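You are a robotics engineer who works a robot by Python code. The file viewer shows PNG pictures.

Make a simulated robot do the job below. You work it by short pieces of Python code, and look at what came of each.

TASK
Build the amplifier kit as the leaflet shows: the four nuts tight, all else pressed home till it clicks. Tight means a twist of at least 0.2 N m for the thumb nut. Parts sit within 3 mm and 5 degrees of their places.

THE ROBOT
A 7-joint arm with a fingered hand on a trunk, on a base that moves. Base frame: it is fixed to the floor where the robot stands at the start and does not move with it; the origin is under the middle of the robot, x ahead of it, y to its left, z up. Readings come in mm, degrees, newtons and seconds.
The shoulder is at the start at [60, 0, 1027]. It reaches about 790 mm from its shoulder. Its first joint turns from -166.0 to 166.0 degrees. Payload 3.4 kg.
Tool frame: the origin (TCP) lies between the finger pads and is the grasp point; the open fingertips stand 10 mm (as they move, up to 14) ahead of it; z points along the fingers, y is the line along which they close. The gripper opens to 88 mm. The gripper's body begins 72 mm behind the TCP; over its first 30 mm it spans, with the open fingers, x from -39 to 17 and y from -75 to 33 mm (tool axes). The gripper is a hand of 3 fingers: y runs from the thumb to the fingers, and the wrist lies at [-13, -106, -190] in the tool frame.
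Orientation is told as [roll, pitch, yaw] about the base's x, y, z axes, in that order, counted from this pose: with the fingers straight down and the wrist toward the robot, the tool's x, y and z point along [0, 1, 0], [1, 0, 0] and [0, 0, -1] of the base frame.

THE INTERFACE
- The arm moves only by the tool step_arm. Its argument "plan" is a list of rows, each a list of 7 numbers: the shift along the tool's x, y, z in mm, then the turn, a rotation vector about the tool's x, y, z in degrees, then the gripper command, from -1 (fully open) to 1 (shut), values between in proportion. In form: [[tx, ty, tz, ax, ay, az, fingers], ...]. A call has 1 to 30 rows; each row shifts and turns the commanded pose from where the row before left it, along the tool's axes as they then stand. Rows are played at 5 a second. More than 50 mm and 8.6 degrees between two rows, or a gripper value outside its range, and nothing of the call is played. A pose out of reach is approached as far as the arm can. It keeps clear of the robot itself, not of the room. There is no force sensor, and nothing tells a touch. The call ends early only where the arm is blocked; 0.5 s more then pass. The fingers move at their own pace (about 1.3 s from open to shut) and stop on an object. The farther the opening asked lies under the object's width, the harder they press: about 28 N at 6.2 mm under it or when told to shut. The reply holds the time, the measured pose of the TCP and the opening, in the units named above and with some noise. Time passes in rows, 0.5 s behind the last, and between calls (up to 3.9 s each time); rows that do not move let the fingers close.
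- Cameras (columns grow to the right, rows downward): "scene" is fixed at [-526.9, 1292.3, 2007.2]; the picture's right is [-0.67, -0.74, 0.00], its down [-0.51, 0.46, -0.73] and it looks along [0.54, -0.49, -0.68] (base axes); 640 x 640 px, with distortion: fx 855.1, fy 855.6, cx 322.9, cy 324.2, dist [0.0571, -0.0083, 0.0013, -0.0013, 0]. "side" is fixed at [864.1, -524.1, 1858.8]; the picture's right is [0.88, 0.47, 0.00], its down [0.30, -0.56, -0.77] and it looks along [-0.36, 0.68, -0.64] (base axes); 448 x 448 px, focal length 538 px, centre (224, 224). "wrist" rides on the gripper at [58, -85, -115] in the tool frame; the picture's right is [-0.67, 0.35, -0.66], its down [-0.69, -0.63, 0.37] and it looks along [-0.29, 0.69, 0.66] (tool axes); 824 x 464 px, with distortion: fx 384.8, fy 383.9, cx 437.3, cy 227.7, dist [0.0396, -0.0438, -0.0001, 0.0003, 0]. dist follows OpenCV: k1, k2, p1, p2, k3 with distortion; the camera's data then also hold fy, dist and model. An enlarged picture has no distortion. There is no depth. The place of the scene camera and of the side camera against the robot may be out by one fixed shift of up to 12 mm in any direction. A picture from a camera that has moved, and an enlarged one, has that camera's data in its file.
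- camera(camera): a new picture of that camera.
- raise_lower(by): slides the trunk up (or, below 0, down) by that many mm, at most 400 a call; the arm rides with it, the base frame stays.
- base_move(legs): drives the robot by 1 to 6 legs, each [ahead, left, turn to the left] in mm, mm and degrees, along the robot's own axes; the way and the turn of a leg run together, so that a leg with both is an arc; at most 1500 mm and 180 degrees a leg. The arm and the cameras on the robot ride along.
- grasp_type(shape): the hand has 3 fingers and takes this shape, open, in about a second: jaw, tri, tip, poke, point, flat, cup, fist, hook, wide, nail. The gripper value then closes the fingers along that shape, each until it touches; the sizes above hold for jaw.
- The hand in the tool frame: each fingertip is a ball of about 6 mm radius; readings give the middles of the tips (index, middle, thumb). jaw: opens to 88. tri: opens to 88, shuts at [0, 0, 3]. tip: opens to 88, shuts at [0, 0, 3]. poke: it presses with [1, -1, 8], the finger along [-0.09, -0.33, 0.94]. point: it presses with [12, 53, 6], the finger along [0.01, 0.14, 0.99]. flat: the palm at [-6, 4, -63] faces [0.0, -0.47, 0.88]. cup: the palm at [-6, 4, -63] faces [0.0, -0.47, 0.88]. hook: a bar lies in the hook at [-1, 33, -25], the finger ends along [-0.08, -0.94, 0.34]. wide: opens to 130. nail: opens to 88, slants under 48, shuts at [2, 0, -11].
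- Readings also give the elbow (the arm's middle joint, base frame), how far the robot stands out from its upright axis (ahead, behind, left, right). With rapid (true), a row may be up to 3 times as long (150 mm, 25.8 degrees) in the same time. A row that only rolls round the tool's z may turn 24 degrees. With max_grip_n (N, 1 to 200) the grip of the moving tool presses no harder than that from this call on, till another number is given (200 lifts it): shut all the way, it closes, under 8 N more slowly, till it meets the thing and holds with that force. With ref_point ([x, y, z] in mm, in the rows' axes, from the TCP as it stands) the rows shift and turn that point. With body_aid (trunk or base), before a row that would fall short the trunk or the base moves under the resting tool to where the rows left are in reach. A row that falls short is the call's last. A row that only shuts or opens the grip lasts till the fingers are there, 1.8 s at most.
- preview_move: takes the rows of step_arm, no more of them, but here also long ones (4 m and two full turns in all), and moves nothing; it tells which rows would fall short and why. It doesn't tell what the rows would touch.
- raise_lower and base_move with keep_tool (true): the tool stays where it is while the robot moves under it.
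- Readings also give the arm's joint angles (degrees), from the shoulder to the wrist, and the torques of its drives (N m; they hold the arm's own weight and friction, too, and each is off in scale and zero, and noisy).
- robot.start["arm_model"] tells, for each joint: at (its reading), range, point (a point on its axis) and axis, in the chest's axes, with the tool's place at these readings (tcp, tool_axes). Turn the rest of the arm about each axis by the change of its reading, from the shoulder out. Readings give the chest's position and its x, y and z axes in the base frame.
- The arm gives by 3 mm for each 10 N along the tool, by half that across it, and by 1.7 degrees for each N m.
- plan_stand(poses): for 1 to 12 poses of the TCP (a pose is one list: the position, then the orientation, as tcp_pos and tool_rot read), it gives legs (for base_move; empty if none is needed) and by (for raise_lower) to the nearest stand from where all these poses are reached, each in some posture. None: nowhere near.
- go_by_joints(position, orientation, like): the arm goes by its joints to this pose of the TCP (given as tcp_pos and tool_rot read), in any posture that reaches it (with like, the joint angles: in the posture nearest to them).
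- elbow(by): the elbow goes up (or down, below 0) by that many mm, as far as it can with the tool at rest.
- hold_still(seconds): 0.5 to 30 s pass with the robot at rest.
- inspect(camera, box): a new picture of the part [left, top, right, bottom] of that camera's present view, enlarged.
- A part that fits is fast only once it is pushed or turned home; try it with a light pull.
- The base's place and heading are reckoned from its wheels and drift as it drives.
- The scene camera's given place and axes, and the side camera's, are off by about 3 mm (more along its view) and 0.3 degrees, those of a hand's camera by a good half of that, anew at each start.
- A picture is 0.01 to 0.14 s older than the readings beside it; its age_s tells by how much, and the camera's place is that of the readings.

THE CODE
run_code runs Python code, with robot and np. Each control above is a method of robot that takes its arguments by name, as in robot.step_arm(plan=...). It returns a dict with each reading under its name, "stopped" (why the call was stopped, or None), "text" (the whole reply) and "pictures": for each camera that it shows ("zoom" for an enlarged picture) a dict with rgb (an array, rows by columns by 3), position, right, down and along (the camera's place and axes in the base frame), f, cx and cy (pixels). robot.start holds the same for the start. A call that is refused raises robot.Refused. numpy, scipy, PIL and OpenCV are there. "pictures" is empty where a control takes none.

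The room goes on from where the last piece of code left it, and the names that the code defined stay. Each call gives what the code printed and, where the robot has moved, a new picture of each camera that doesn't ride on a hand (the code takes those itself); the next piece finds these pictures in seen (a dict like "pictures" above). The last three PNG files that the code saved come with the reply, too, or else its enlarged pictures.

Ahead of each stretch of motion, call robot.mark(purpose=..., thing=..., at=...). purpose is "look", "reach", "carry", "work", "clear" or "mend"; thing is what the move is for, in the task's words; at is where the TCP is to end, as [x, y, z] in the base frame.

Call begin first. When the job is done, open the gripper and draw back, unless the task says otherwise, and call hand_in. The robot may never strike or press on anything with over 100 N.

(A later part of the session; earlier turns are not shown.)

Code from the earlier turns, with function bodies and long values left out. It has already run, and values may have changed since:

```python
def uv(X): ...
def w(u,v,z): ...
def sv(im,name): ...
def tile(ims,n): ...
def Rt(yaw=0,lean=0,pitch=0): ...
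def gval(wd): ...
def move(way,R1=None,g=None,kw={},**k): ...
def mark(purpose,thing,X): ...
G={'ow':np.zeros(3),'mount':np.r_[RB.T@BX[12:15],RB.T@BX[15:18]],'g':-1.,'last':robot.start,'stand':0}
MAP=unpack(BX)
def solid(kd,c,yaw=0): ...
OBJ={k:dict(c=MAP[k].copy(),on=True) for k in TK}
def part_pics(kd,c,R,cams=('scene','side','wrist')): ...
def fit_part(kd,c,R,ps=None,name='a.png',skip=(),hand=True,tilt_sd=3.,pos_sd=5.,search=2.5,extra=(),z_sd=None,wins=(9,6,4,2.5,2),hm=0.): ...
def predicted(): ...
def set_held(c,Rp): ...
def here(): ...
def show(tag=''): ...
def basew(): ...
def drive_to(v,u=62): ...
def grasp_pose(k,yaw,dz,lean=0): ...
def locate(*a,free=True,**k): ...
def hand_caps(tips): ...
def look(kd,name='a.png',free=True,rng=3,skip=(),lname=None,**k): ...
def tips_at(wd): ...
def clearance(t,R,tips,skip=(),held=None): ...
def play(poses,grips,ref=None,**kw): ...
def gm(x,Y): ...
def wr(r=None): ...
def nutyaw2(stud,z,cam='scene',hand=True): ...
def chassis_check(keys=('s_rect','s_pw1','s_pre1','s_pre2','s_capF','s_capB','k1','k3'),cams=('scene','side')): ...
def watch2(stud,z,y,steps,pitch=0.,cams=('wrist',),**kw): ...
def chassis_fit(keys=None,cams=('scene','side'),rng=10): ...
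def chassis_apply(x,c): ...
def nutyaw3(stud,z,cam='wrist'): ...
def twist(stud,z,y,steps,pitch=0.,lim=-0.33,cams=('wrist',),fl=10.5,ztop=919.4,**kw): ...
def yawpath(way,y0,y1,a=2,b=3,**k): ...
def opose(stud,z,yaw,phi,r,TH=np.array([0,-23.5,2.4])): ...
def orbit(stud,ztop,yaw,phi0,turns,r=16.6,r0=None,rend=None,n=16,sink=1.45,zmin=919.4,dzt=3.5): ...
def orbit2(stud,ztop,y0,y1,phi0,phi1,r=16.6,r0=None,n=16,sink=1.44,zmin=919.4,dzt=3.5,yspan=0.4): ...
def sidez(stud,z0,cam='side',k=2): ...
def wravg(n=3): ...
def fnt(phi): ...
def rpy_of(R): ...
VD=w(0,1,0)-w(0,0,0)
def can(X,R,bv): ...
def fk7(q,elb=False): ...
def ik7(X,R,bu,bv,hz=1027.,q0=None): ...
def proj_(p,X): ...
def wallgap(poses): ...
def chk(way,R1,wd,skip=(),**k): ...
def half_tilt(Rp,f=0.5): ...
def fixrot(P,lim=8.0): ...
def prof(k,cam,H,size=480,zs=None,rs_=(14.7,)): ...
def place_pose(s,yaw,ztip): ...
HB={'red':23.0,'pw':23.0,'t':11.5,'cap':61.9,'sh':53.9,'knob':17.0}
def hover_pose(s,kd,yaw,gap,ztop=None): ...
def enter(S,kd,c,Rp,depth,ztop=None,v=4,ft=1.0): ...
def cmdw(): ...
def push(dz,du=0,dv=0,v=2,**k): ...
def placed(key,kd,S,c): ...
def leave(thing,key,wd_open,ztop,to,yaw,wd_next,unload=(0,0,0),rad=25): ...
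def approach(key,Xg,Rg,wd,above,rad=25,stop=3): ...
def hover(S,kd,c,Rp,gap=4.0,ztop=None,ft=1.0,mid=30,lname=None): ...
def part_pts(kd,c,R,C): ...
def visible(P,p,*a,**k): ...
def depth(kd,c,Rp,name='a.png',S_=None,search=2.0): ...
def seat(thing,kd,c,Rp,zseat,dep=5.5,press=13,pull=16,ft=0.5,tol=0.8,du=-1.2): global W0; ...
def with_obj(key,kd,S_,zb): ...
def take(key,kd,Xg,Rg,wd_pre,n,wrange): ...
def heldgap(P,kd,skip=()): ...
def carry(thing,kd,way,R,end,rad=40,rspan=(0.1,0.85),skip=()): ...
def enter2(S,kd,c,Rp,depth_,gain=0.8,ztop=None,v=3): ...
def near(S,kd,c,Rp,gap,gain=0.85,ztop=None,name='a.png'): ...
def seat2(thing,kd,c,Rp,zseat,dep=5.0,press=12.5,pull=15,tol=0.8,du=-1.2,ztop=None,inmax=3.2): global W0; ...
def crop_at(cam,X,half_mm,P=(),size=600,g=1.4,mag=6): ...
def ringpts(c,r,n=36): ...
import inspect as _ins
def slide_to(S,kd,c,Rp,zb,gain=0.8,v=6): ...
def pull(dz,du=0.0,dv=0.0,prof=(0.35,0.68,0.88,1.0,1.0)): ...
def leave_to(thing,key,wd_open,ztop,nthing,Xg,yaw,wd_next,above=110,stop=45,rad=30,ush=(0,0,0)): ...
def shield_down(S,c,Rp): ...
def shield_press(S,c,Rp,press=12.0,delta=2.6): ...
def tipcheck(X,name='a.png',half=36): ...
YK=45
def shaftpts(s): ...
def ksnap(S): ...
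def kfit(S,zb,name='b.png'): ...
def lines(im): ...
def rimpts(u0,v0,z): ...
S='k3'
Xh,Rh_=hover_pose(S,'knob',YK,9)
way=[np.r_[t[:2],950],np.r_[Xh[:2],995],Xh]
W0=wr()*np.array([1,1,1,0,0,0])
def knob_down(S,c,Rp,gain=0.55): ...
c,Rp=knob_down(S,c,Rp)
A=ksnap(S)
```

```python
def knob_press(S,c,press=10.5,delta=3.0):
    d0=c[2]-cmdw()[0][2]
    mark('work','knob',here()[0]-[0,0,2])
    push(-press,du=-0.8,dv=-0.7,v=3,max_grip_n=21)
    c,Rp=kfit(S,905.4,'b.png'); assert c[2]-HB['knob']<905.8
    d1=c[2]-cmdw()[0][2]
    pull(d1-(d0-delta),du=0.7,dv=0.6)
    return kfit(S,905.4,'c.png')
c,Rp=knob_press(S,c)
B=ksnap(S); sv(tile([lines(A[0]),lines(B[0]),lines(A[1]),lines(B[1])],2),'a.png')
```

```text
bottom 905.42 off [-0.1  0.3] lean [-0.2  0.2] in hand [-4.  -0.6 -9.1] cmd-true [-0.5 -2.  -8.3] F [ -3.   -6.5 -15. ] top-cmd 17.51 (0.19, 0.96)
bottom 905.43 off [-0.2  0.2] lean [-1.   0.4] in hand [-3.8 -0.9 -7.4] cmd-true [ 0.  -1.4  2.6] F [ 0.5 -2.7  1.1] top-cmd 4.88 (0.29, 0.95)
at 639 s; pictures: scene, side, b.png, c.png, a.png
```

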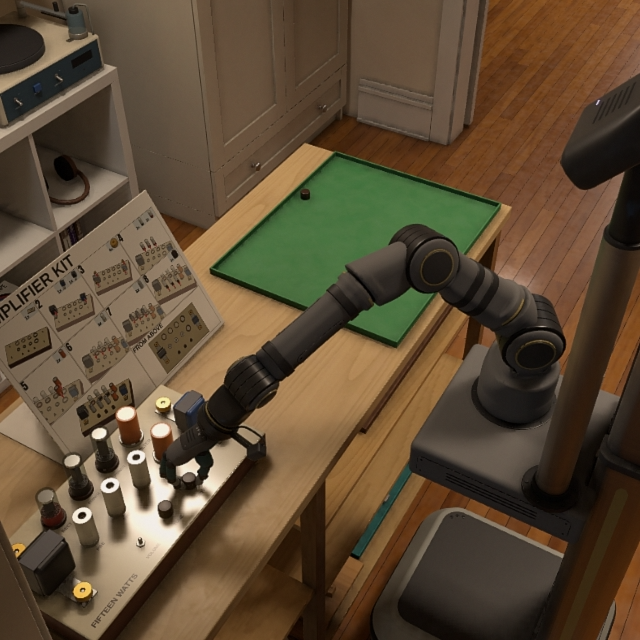

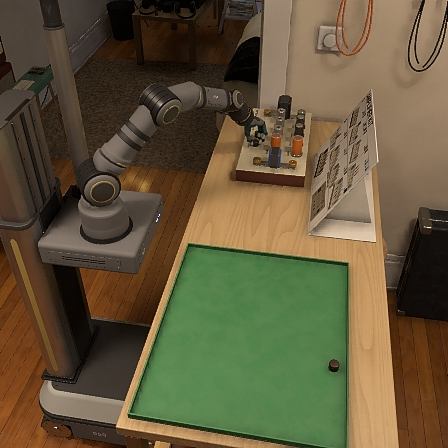

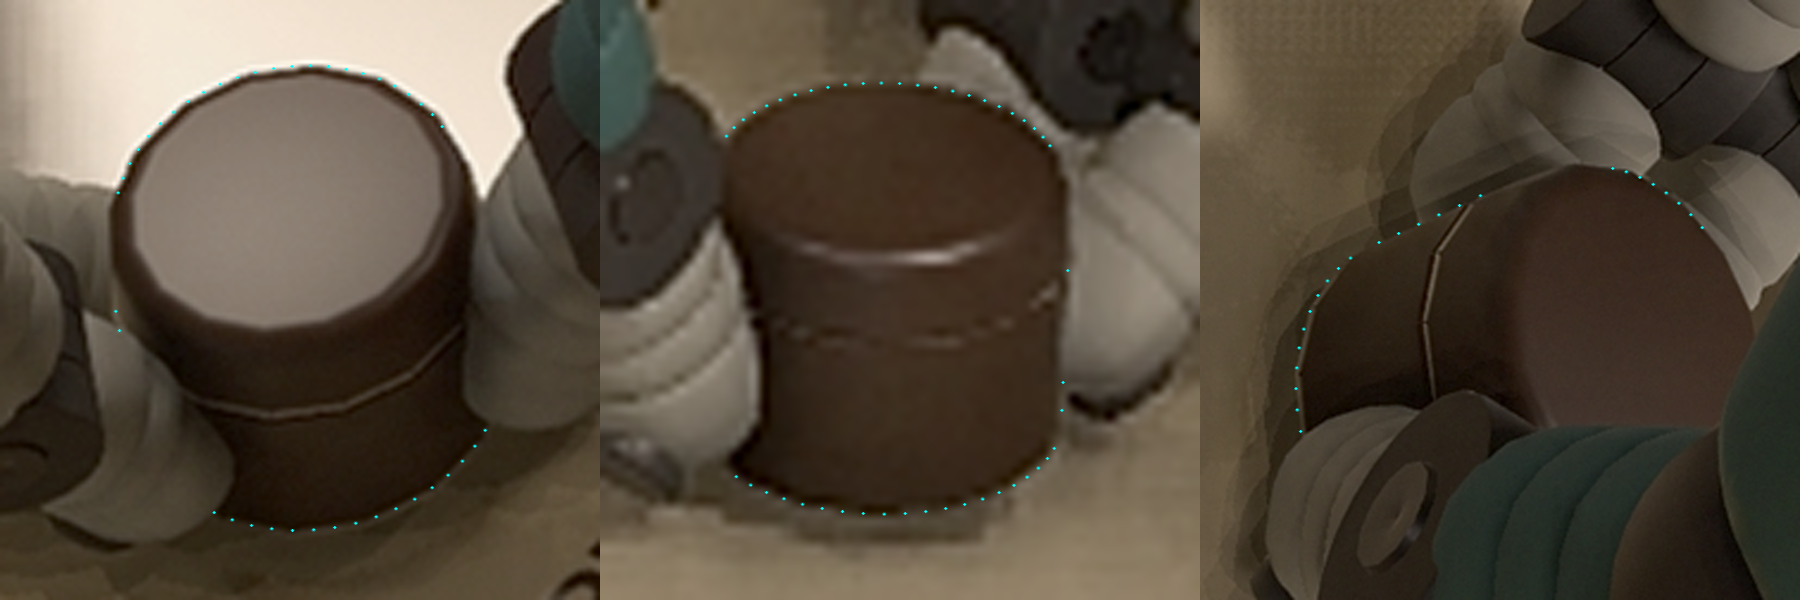

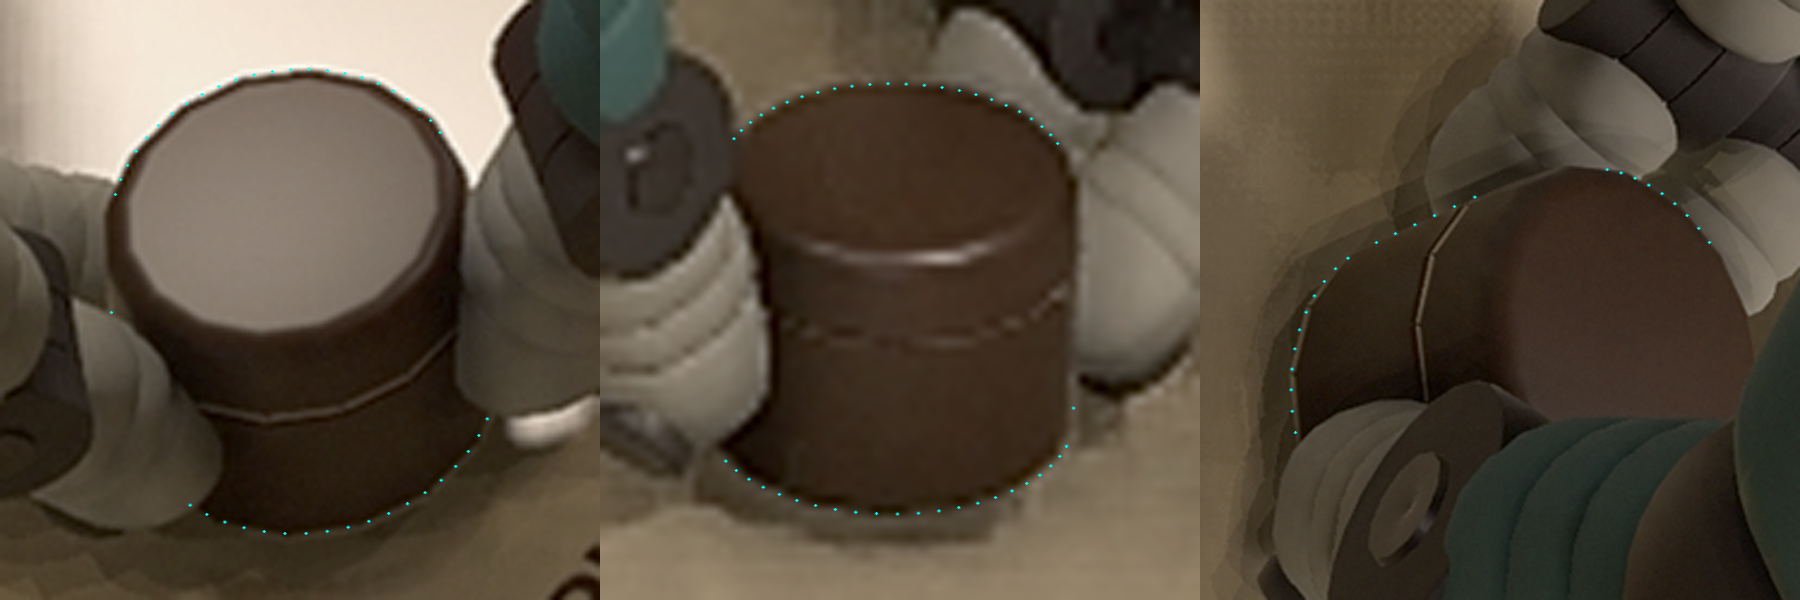

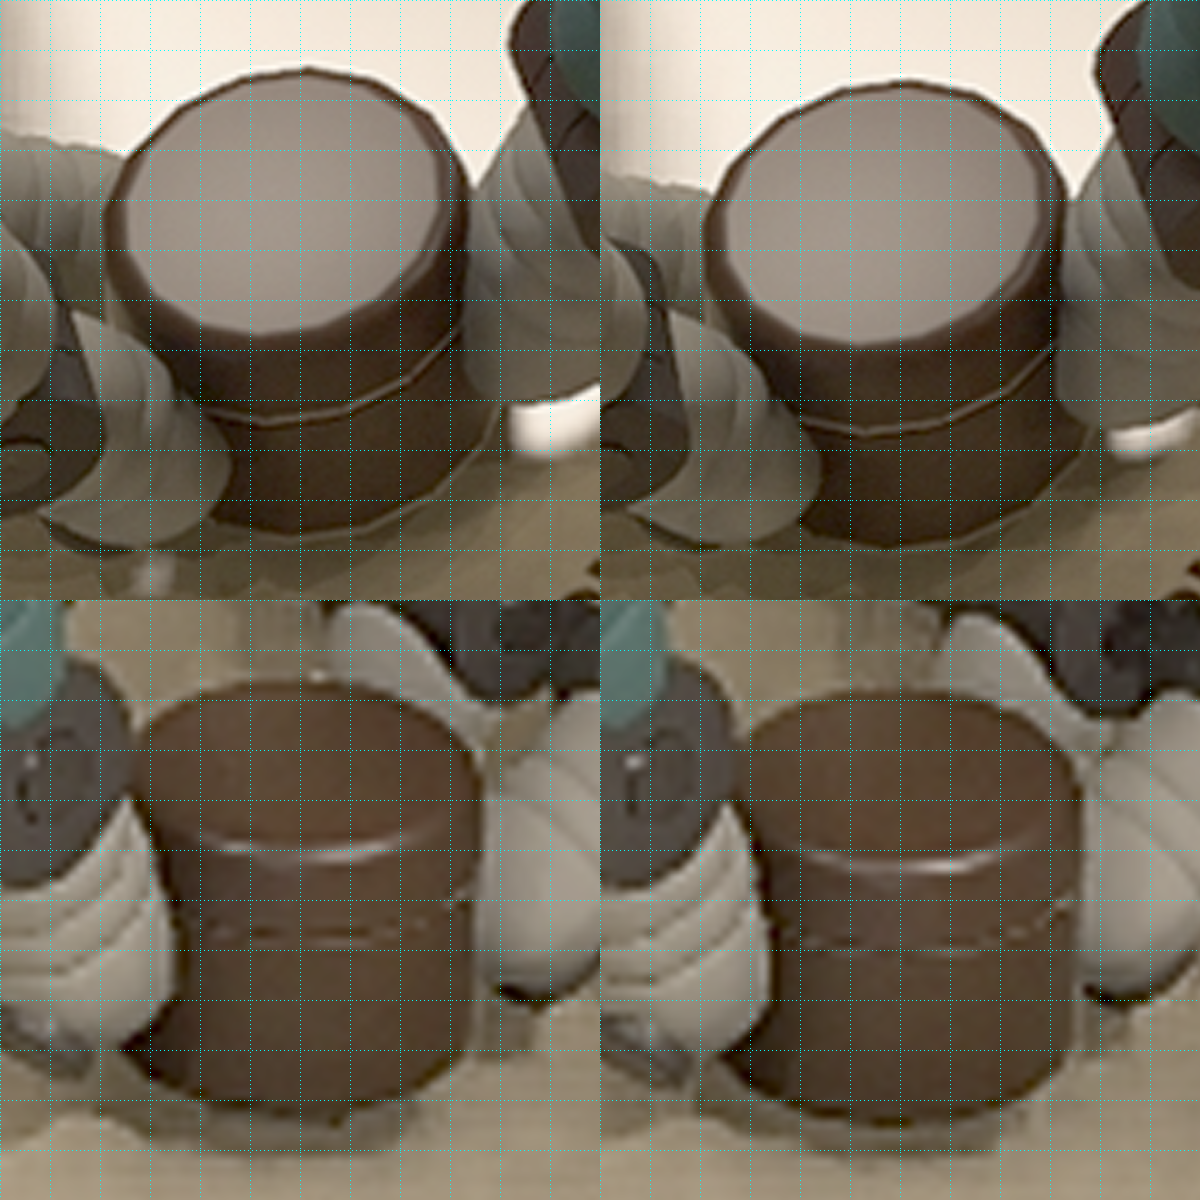

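```python
placed('knob3','knob',S,c)
for bv in (120,90,60,30,0):
    for yw in (-10,0):
        X,R=grasp_pose('knob1',yw,-4.3); a=ik7(X,R,64,bv); b=ik7(X+[0,0,50],R,64,bv); print(bv,yw,a[0],round(float(a[1]),1),int(b[0][3]),round(float(b[1]),1))
for bv in (440,480,520,560):
    X,R=place_pose('k1',40,916); print(bv,ik7(X,R,64,bv))
t0,_=here()
for to in (w(700,290,975),w(735,280,965)):
    print(chk([np.r_[t0[:2],975+14+25],to],Rt(-8),36,skip=('knob3',),rspan=(0.25,1),rad=25),ik7(to,Rt(-8),64,344))
```

```text
120 -10 [14. 64.  0. 41.  3. 38. -6.] 0.0 36 0.0
120 0 [ 15.  67.   0.  36.  14.  41. -23.] 0.0 31 0.0
90 -10 [11. 62.  0. 46.  1. 35. -1.] 0.0 42 0.0
90 0 [ 12.  63.   0.  43.  12.  38. -19.] 0.0 38 0.0
60 -10 [ 7. 60. -0. 49. -3. 34.  4.] 0.0 46 0.0
60 0 [  9.  61.   0.  47.   9.  36. -15.] 0.0 43 0.0
30 -10 [ 4. 59. -0. 51. -6. 33. 10.] 0.0 48 0.0
30 0 [  6.  59.   0.  50.   7.  34. -11.] 0.0 46 0.0
0 -10 [  1.  58.  -0.  52. -10.  33.  15.] 0.0 49 0.0
0 0 [ 3. 59.  0. 51.  3. 33. -5.] 0.0 48 0.0
440 (array([-54.,  44.,  -0.,  67., -15.,  33.,  24.]), np.float64(0.0))
480 (array([-51.,  36.,  -0.,  80., -14.,  28.,  21.]), np.float64(0.0))
520 (array([-48.,  30.,  -0.,  90., -11.,  23.,  17.]), np.float64(0.0))
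560 (array([-44.,  24.,  -0.,  99.,  -7.,  20.,   9.]), np.float64(0.0))
(19, (17.0, 'sh3', 8, 45)) (array([ 6., 32., -0., 77., -2., 35.,  3.]), np.float64(0.0))
(20, (17.0, 'sh3', 8, 45)) (array([ 7., 41., -0., 63., -1., 38.,  2.]), np.float64(0.0))
at 639 s; pictures: none, as the robot has not moved
```

```python
Xg,Rg=grasp_pose('knob1',-8,-4.3)
BV=50.0
r_=leave('knob','knob3',36,970,w(745,280,960),-8,38)
show()
cs,Rs=fit_part('knob',OBJ['knob3']['c'],np.eye(3),ps=part_pics('knob',OBJ['knob3']['c'],np.eye(3),('scene','side')),hm=-1,name='b.png')[:2]
mark('reach','knob',Xg)
drive_to(BV,66); show(); print(basew())
locate(14,name='loc.png',th_sd=0.4)
P=[w(u,v,z) for u in (805,815) for v in np.arange(-60,30,3.) for z in (868,)]
ims=[crop_at(cam,w(790,-18,862),45,P=P,size=700,g=1.6,mag=5) for cam in('scene','side')]
sv(tile(ims,2),'a.png')
```

```text
way (20, (17.0, 'sh3', 8, 45))
every row is in reach
fingertips at the last pose, as now bent (base frame): [[635.0, 510.0, 954.0], [637.0, 498.0, 954.0], [611.0, 502.0, 955.0]]
 t 645.4 tcp uv [748.67 280.9  957.4 ] rpy [ 0.14  0.21 -7.97] meas-cmd [ 3.67  0.91 -2.6 ] [0.1  0.23 0.03] open 38.3 tips [[5.4, 25.7, 3.6], [-11.3, 24.6, 3.1], [0.4, -25.9, 1.7]] 
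part knob uv [497.24 804.19 922.51] lean to u,v (deg) [-1.16  0.82] yaw -18.56 (0.26, 0.99) sd [0.1  0.1  0.1  1.18 1.29 0.  ] [('scene', 60), ('side', 60)]
 t 647.5 tcp uv [748.67 -16.64 957.39] rpy [ 0.15  0.21 -7.66] meas-cmd [ 3.66  0.93 -2.6 ] [0.1  0.24 0.03] open 38.3 tips [[5.4, 25.7, 3.6], [-11.3, 24.6, 3.1], [0.4, -25.9, 1.7]] 
[68.24 47.62  0.15]
locate: tcp uv [746.52 -15.32 957.13] rpy [ 0.15  0.21 -7.66] shift [-2.15  1.32 -0.26] rot [0. 0. 0.] (0.17, 0.98) n 120 sd [0.35 0.16 0.57]
at 647 s; pictures: scene, side, b.png, loc.png, a.png
```

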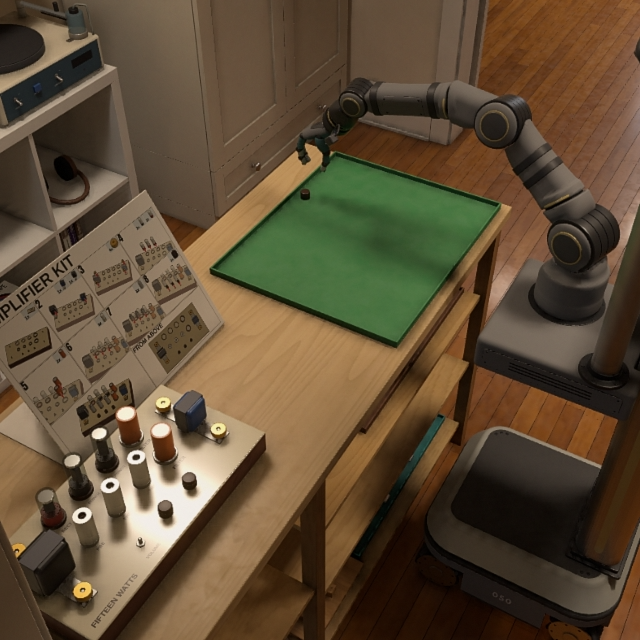

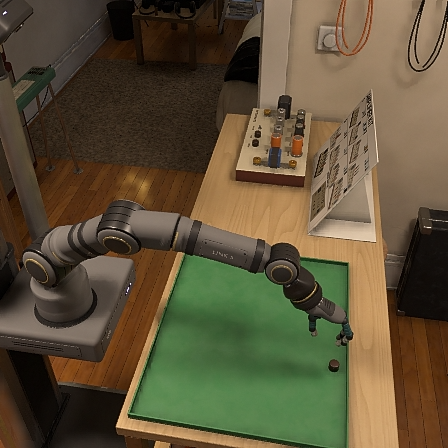

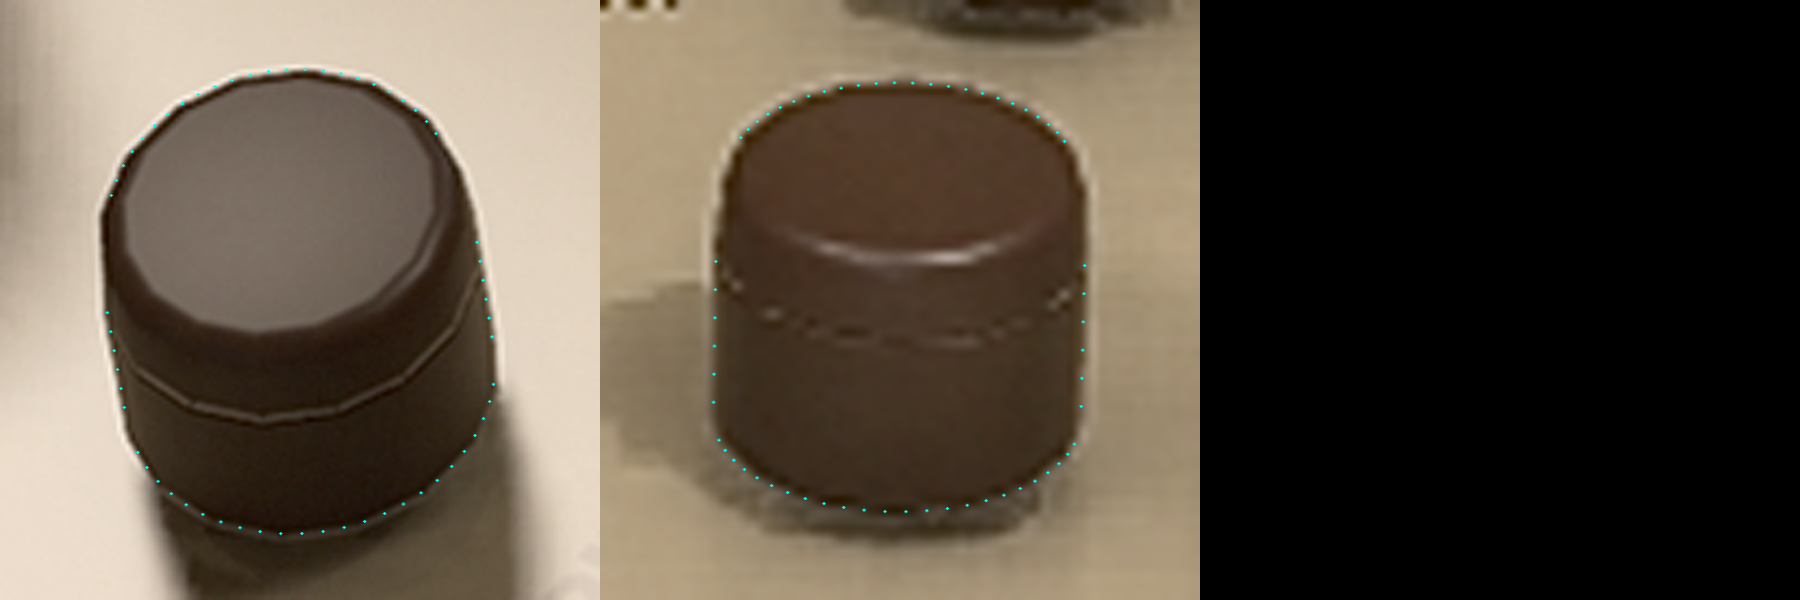

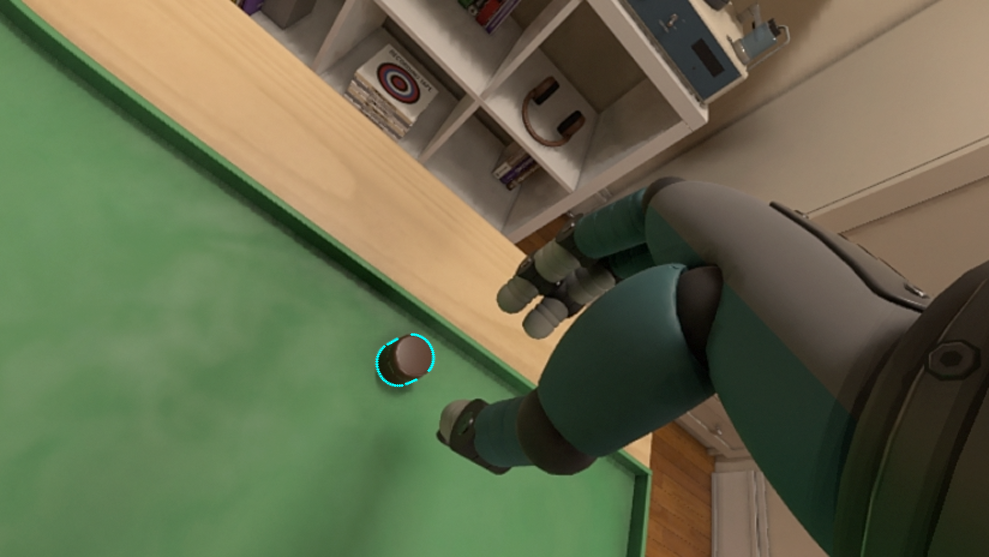

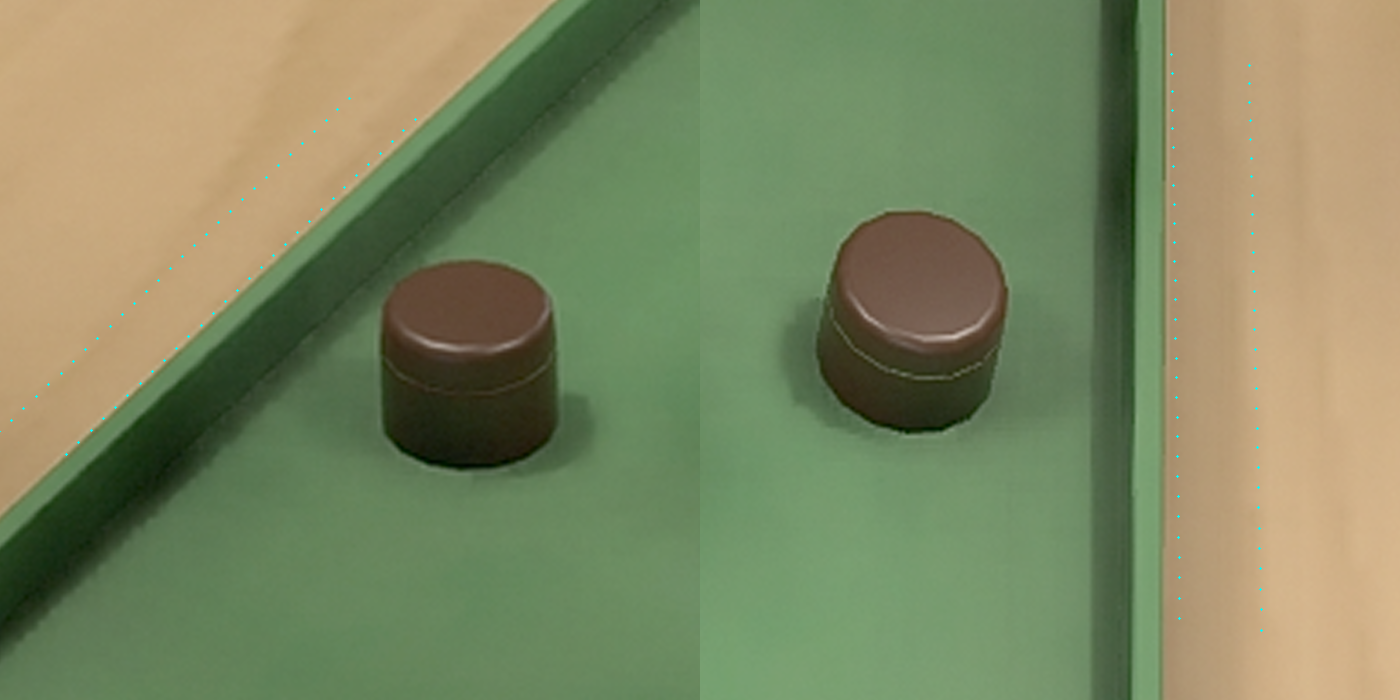

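```python
bu,bv,_=basew(); print(bu,bv,G['last']['stands out'])
for yw in (-20,-30,-40,-45,-50,-55,-60,-70,30,45):
    X,R=grasp_pose('knob1',yw,-4.3); a=ik7(X,R,bu,bv); b=ik7(X+[0,0,35],R,bu,bv)
    print(yw,a[0],round(float(a[1]),1),int(b[0][3]),round(float(b[1]),1))
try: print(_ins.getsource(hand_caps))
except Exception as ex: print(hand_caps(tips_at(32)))
```

```text
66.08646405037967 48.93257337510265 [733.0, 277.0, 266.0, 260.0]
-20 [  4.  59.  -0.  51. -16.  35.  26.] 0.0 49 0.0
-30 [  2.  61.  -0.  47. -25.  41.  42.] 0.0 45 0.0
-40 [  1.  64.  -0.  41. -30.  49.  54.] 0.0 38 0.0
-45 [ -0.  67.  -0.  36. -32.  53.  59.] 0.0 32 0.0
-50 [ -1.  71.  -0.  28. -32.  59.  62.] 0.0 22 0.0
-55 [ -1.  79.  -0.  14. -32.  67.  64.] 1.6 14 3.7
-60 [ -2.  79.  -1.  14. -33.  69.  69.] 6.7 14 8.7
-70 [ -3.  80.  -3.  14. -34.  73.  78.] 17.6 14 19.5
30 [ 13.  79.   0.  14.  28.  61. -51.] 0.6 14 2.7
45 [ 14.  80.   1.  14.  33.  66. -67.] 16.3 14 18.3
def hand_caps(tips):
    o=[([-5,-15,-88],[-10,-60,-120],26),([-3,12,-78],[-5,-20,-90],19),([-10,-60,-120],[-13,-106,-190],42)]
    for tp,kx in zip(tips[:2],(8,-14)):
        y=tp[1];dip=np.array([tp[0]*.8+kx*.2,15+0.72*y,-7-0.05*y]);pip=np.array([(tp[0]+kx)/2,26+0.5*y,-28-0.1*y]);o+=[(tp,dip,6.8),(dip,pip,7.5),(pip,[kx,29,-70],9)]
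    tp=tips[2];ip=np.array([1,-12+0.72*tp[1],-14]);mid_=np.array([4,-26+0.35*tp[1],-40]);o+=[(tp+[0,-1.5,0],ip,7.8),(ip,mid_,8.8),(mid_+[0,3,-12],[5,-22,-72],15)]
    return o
at 647 s; pictures: none, as the robot has not moved
```

```python
GOFF=[1.6,-0.3]
Xg,Rg=grasp_pose('knob1',-2,-2.2)
mark('reach','knob',Xg)
way=[Xg+[0,0,42],Xg+[0,0,11]]
print(chk(way,Rg,26,rad=20))
move(way,Rg,g=gval(26),rad=20); show()
locate(4,name='loc.png')
t,Rh=G['true'][1:]; print('in hand',Rh.T@(OBJ['knob1']['c']-t))
tipcheck(OBJ['knob1']['c']-[0,0,0],half=38)
```

```text
(4, (3.4, 'knob1', 3, -2))
 t 648.8 tcp uv [771.46 -16.06 882.34] rpy [ 0.28  0.13 -2.07] meas-cmd [-0.78  1.07 -0.69] [ 0.23  0.21 -0.07] open 24.0 tips [[4.9, 16.8, 2.8], [-9.4, 18.7, 2.8], [-0.3, -17.3, 2.6]] 
locate: tcp uv [771.62 -16.1  883.67] rpy [ 0.28  0.13 -2.07] shift [ 0.16 -0.04  1.33] rot [-0.  0. -0.] (0.26, 0.98) n 62 sd [0.45 0.1  0.61] 
in hand [-2.66  0.98  9.42]
at 649 s; pictures: scene, side, loc.png, a.png
```

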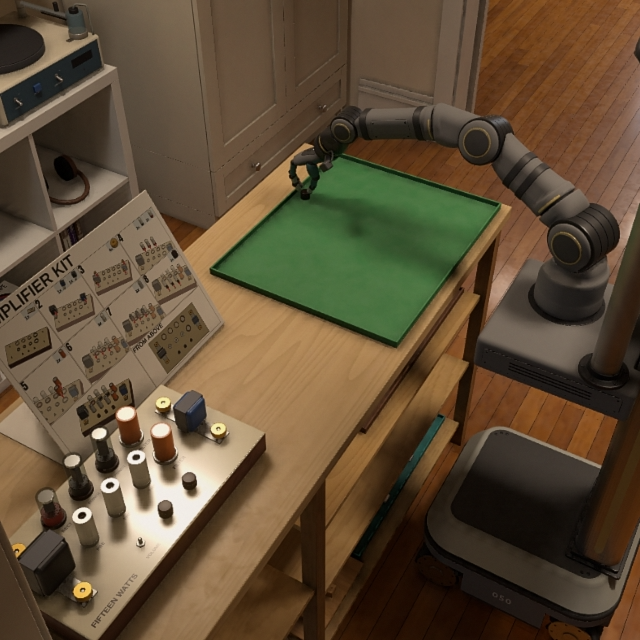

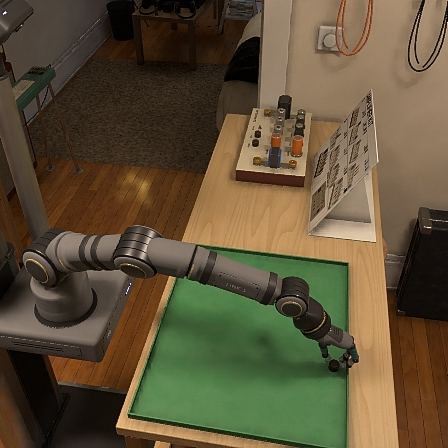

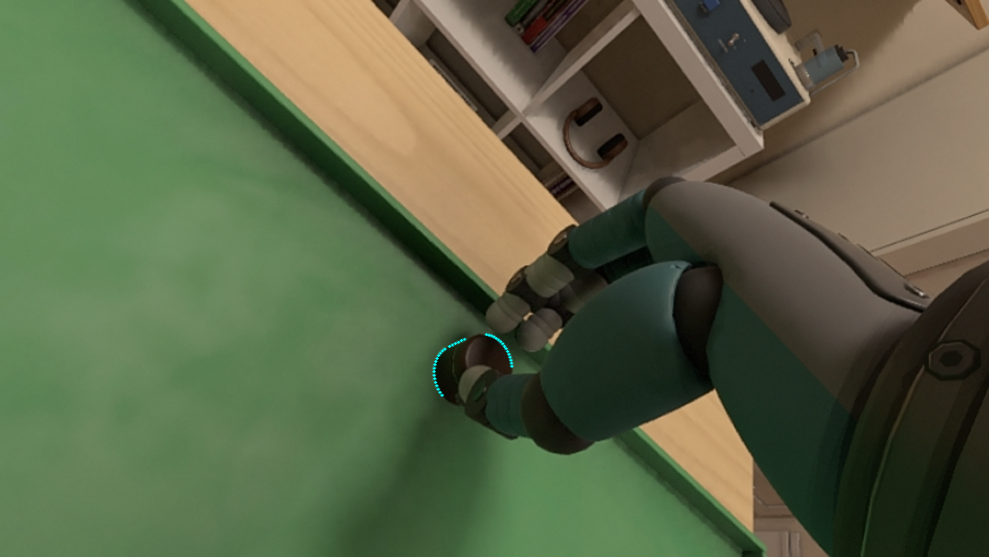

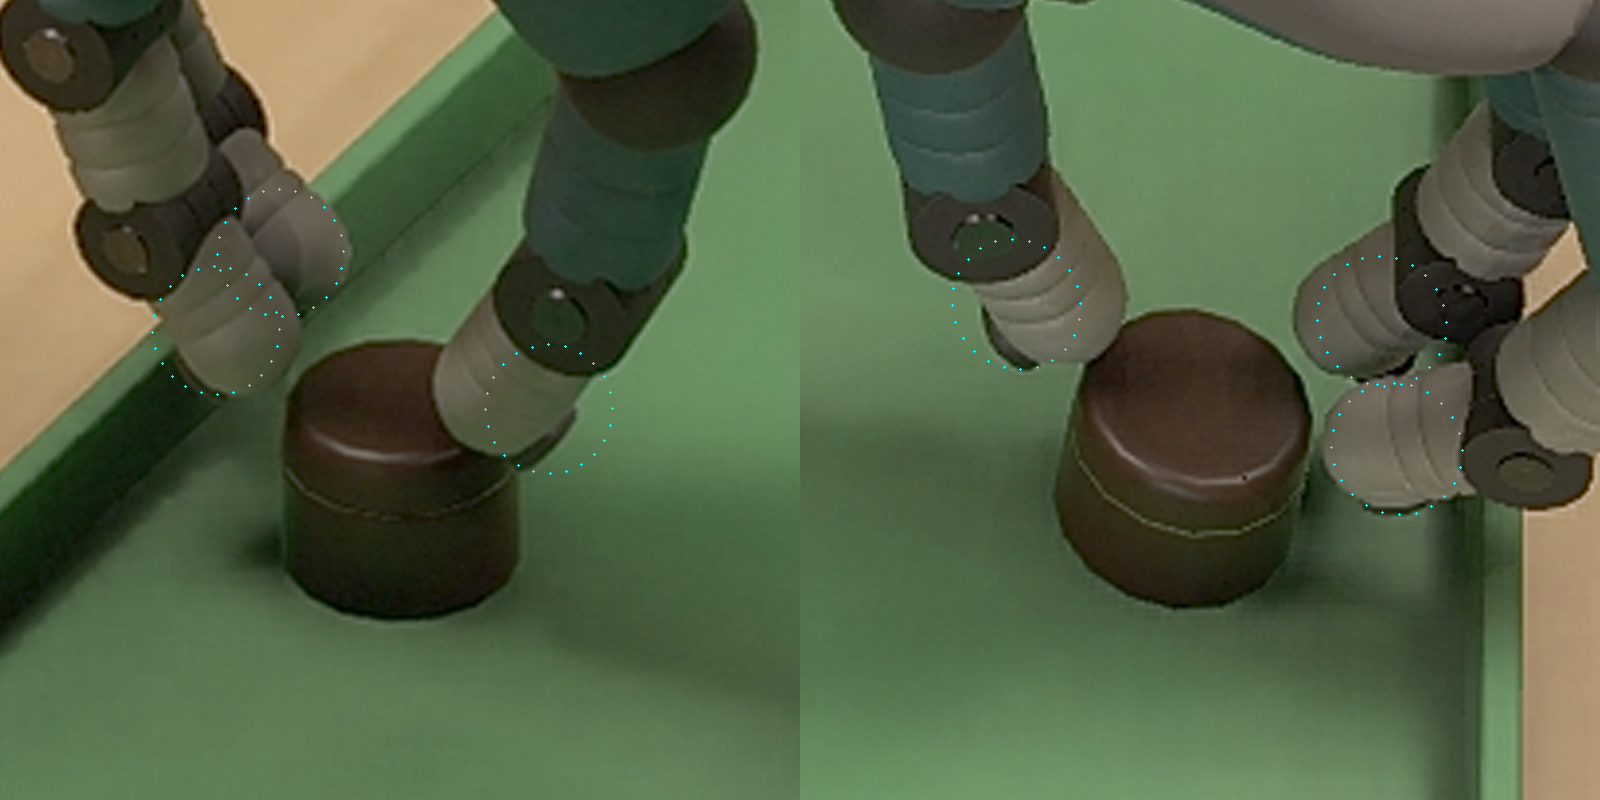

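```python
r_=play([G['cmd']],[G['g']]); show()
locate(4,name='loc.png')
t,Rh=G['true'][1:]; print('in hand',Rh.T@(OBJ['knob1']['c']-t))
tipcheck(OBJ['knob1']['c']-[0,0,0],half=38)
```

```text
t 649.1 tcp uv [771.56 -16.08 883.87] rpy [ 0.34  0.13 -2.08] meas-cmd [-0.05  0.02  0.19] [ 0.21  0.16 -0.06] open 24.7 tips [[4.6, 19.1, 2.7], [-9.4, 18.7, 2.8], [0.3, -19.0, 2.7]] 
locate: tcp uv [771.44 -16.03 883.94] rpy [ 0.33  0.13 -2.08] shift [-0.13  0.05  0.08] rot [-0.  0. -0.] (0.29, 1.0) n 63 sd [0.33 0.09 0.42] 
in hand [-2.73  1.16  9.69]
at 649 s; pictures: scene, side, loc.png, a.png
```

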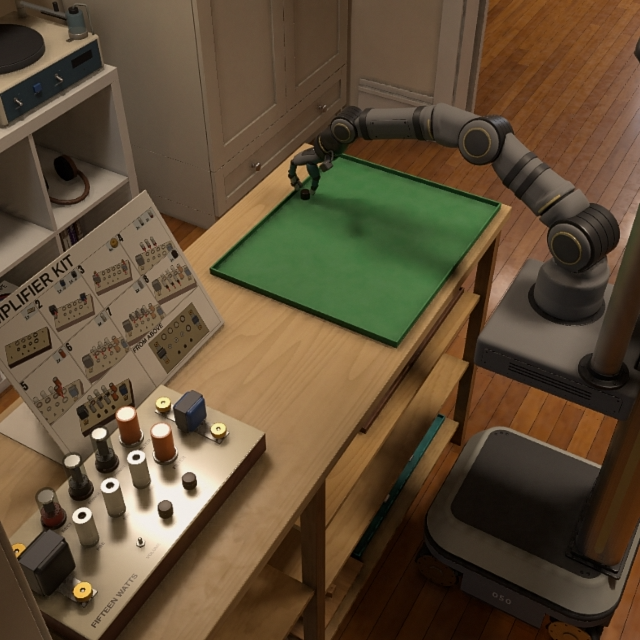

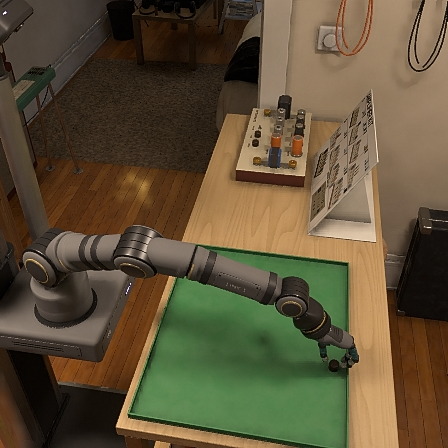

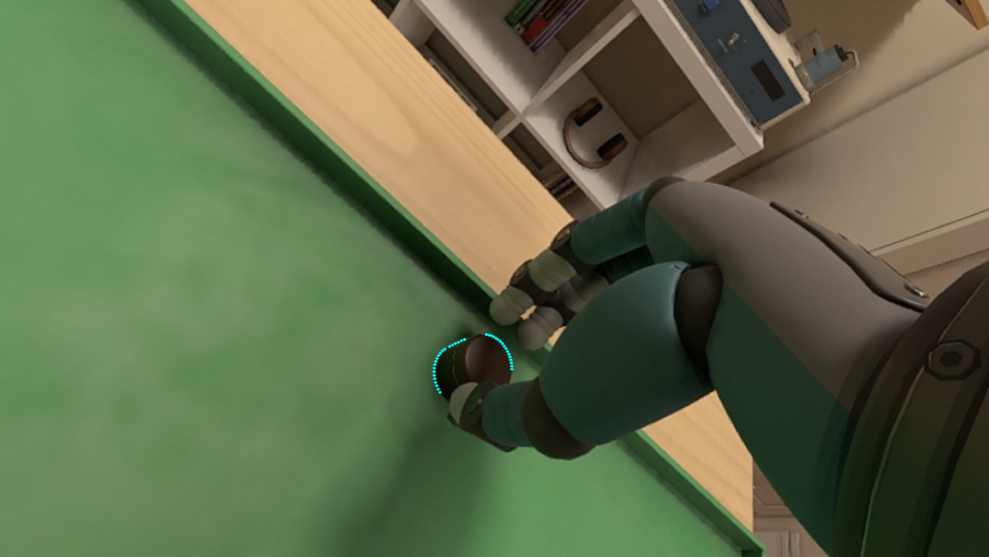

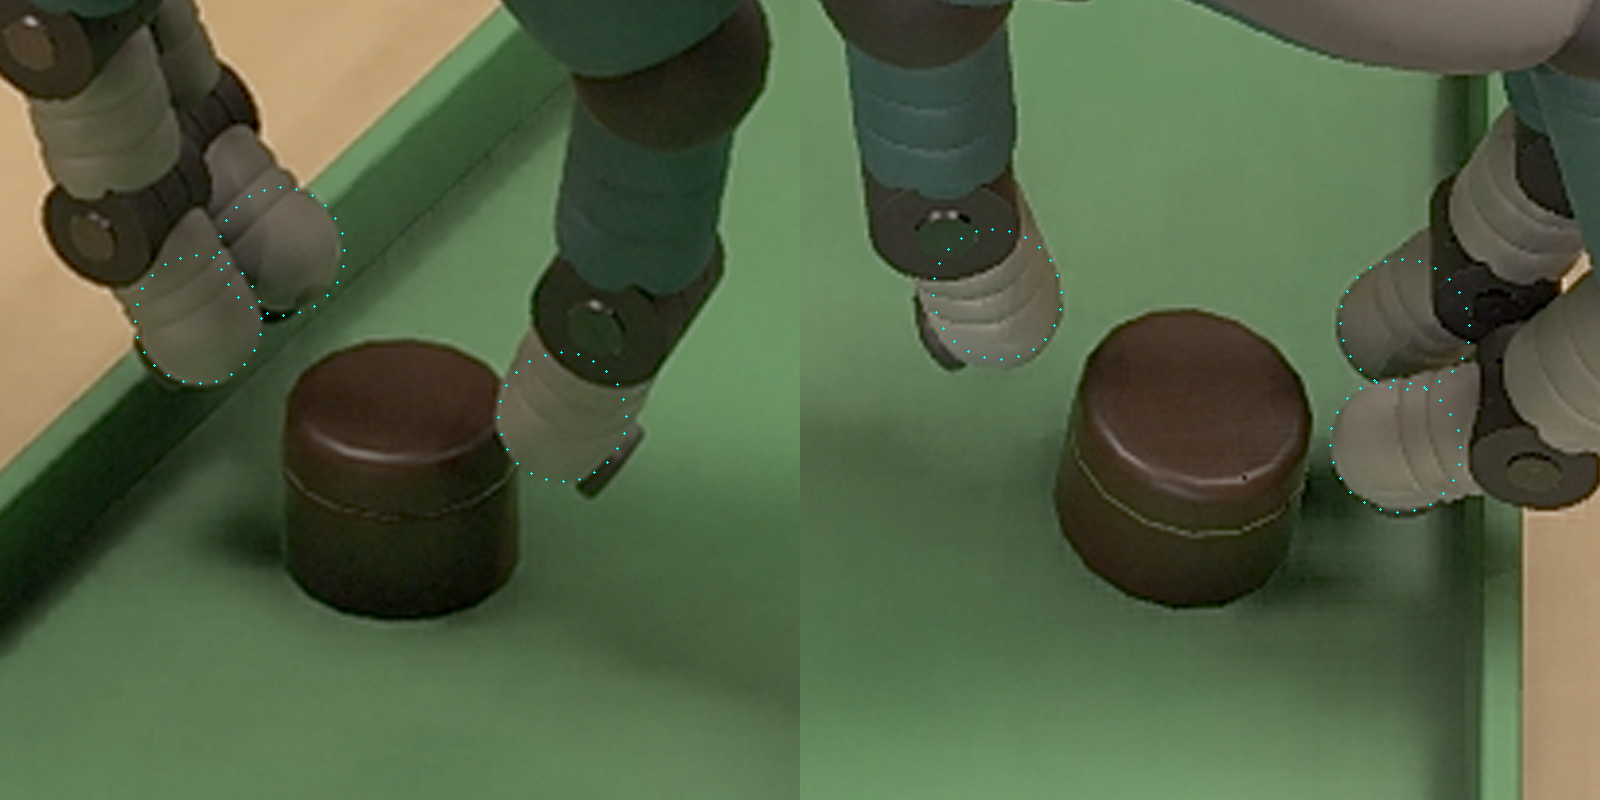

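```python
GOFF=[1.6,-0.6]
Xg,Rg=grasp_pose('knob1',-2,-2.2)
W0=wr()*np.array([1,1,1,0,0,0])
c,Rp=take('knob1','knob',Xg,Rg,26,15,(12,24))
print('F',(wr()-W0)[:3])
c,Rp=fit_part('knob',c,np.eye(3),ps=part_pics('knob',c,np.eye(3),('scene','side')),hm=-1,name='a.png')[:2]
set_held(c,Rp); print(G['held'][0])
```

```text
t 650.9 tcp uv [772.26 -17.75 872.41] rpy [-0.15 -0.05 -2.11] meas-cmd [ 0.32 -0.63  0.37] [-0.13 -0.09 -0.11] open 16.6 tips [[5.3, 15.9, 2.7], [-8.8, 14.2, 3.4], [-0.7, -12.9, 2.4]] 
held [-0.98  0.26 -1.82] [-0.33 -0.03  0.19  0.01 -0.    0.01]
F [-0.08 -0.11 -0.05]
part knob uv [773.6  -18.62 874.55] lean to u,v (deg) [-0.78  0.91] yaw -18.56 (0.13, 0.97) sd [0.09 0.08 0.08 1.42 1.11 0.  ] [('scene', 53), ('side', 49)]
[-0.82  1.37 -2.14]
at 651 s; pictures: scene, side, a.png
```

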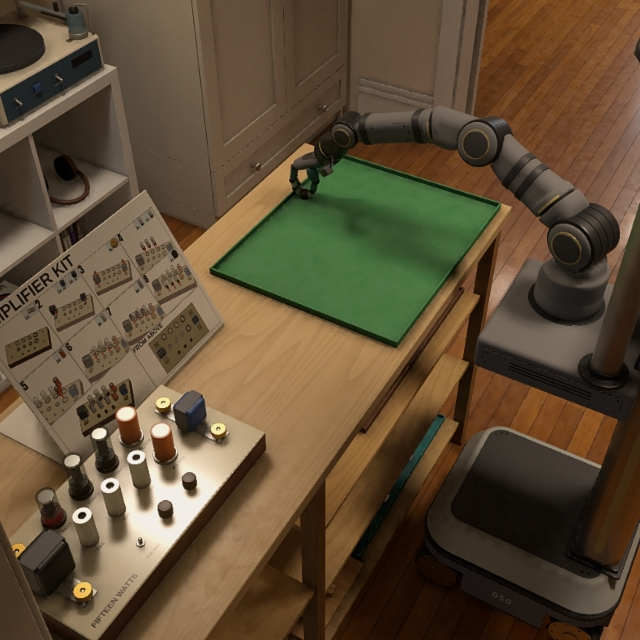

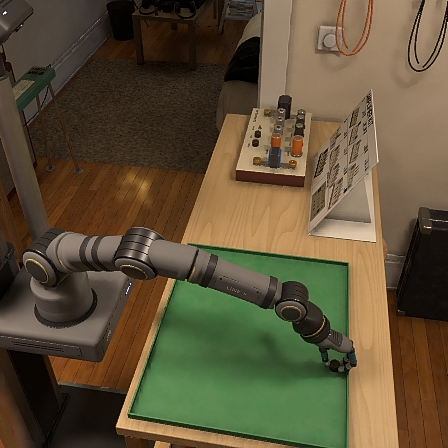

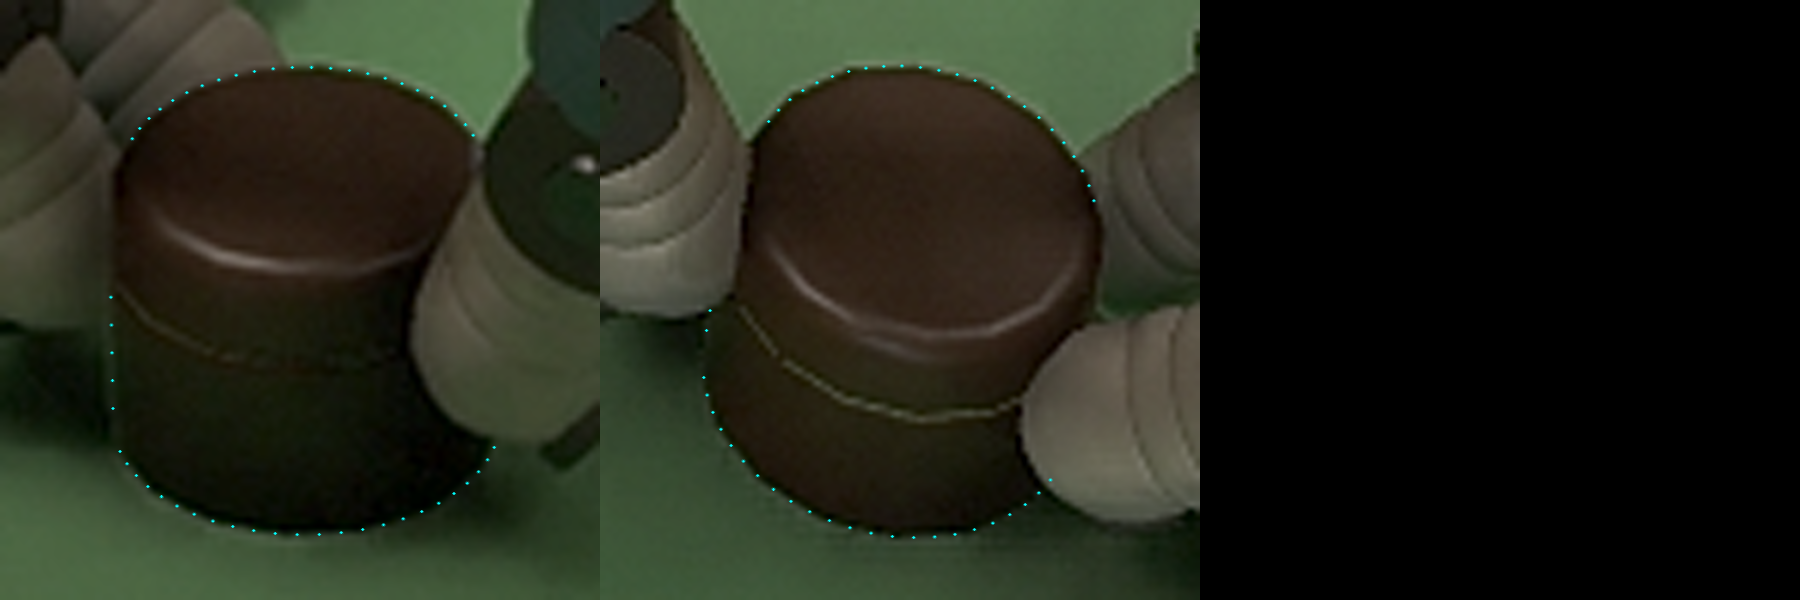

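```python
S='k1'; BV=480.0
G['held'][0][2]=-4.0
Xh,Rh_=hover_pose(S,'knob',YK,10)
dvv=BV-basew()[1]
top=np.r_[Xh[:2],990]-VD*dvv
t,_=here()
way=[np.r_[t[:2],935],top]
print(ik7(top,Rh_,66,49))
print([clearance(top+VD*x,Rh_,tips_at(20)) for x in np.linspace(0,dvv+15,8)])
carry('knob','knob',way,Rh_,np.r_[MAP[S][:2],918],rad=35,rspan=(0.15,0.95))
drive_to(BV,66); show(); print(basew())
locate(16,name='loc.png',th_sd=0.5,extra=[solid('knob',predicted()[0])])
c,Rp=look('knob',hm=-1,free=True,rng=3)
print('bottom',np.round(uv(c-Rp[:,2]*HB['knob'])-uv(MAP[S]),2))
```

```text
(array([-50.,  31.,  -0.,  75.,  -5.,  37.,   8.]), np.float64(0.0))
[(164.1, 'blue', 5), (108.7, 'blue', 4), (64.2, 'blue', 7), (46.2, 'blue', 6), (38.4, 'capB', 7), (40.0, 'sh3', 7), (39.6, 'sh2', 7), (39.6, 'sh1', 7)]
hand (164.2, 'blue', 5, 45) part (182.7, 'blue')
 t 656.1 tcp uv [497.66 491.9  989.99] rpy [ 0.   -0.04 45.13] meas-cmd [ 0.5  -0.5  -0.01] [ 0.04 -0.02  0.13] open 15.6 tips [[4.3, 15.6, 3.2], [-8.6, 13.5, 3.1], [-1.8, -12.5, 2.3]] 
 t 659.0 tcp uv [500.97 923.04 990.68] rpy [-0.03 -0.09 45.1 ] meas-cmd [ 0.5  -0.5  -0.01] [ 0.06 -0.06  0.13] open 15.6 tips [[4.3, 15.6, 3.2], [-8.6, 13.5, 3.1], [-1.8, -12.5, 2.3]] 
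[ 67.69 479.03   0.06]
locate: tcp uv [503.57 923.85 990.13] rpy [-0.02 -0.08 44.87] shift [ 2.59  0.81 -0.55] rot [-0.    0.01 -0.23] (0.4, 0.8) n 515 sd [0.08 0.09 0.09] 
locate: tcp uv [503.58 923.86 990.13] rpy [-0.02 -0.08 44.87] shift [ 0.01  0.01 -0.01] rot [-0.01  0.01 -0.  ] (0.4, 0.8) n 517 sd [0.08 0.09 0.09] 
part knob uv [505.2  924.05 993.68] lean to u,v (deg) [-4.82 -1.  ] yaw 28.46 (0.18, 0.95) sd [0.08 0.06 0.09 0.66 0.76 0.  ] [('scene', 48), ('side', 48), ('wrist', 35)]
in hand [-1.01  1.29 -3.55] tilt [ 2.67 -4.04]
bottom [ 7.92  0.5  61.17]
at 659 s; pictures: scene, side, loc.png, a.png
```

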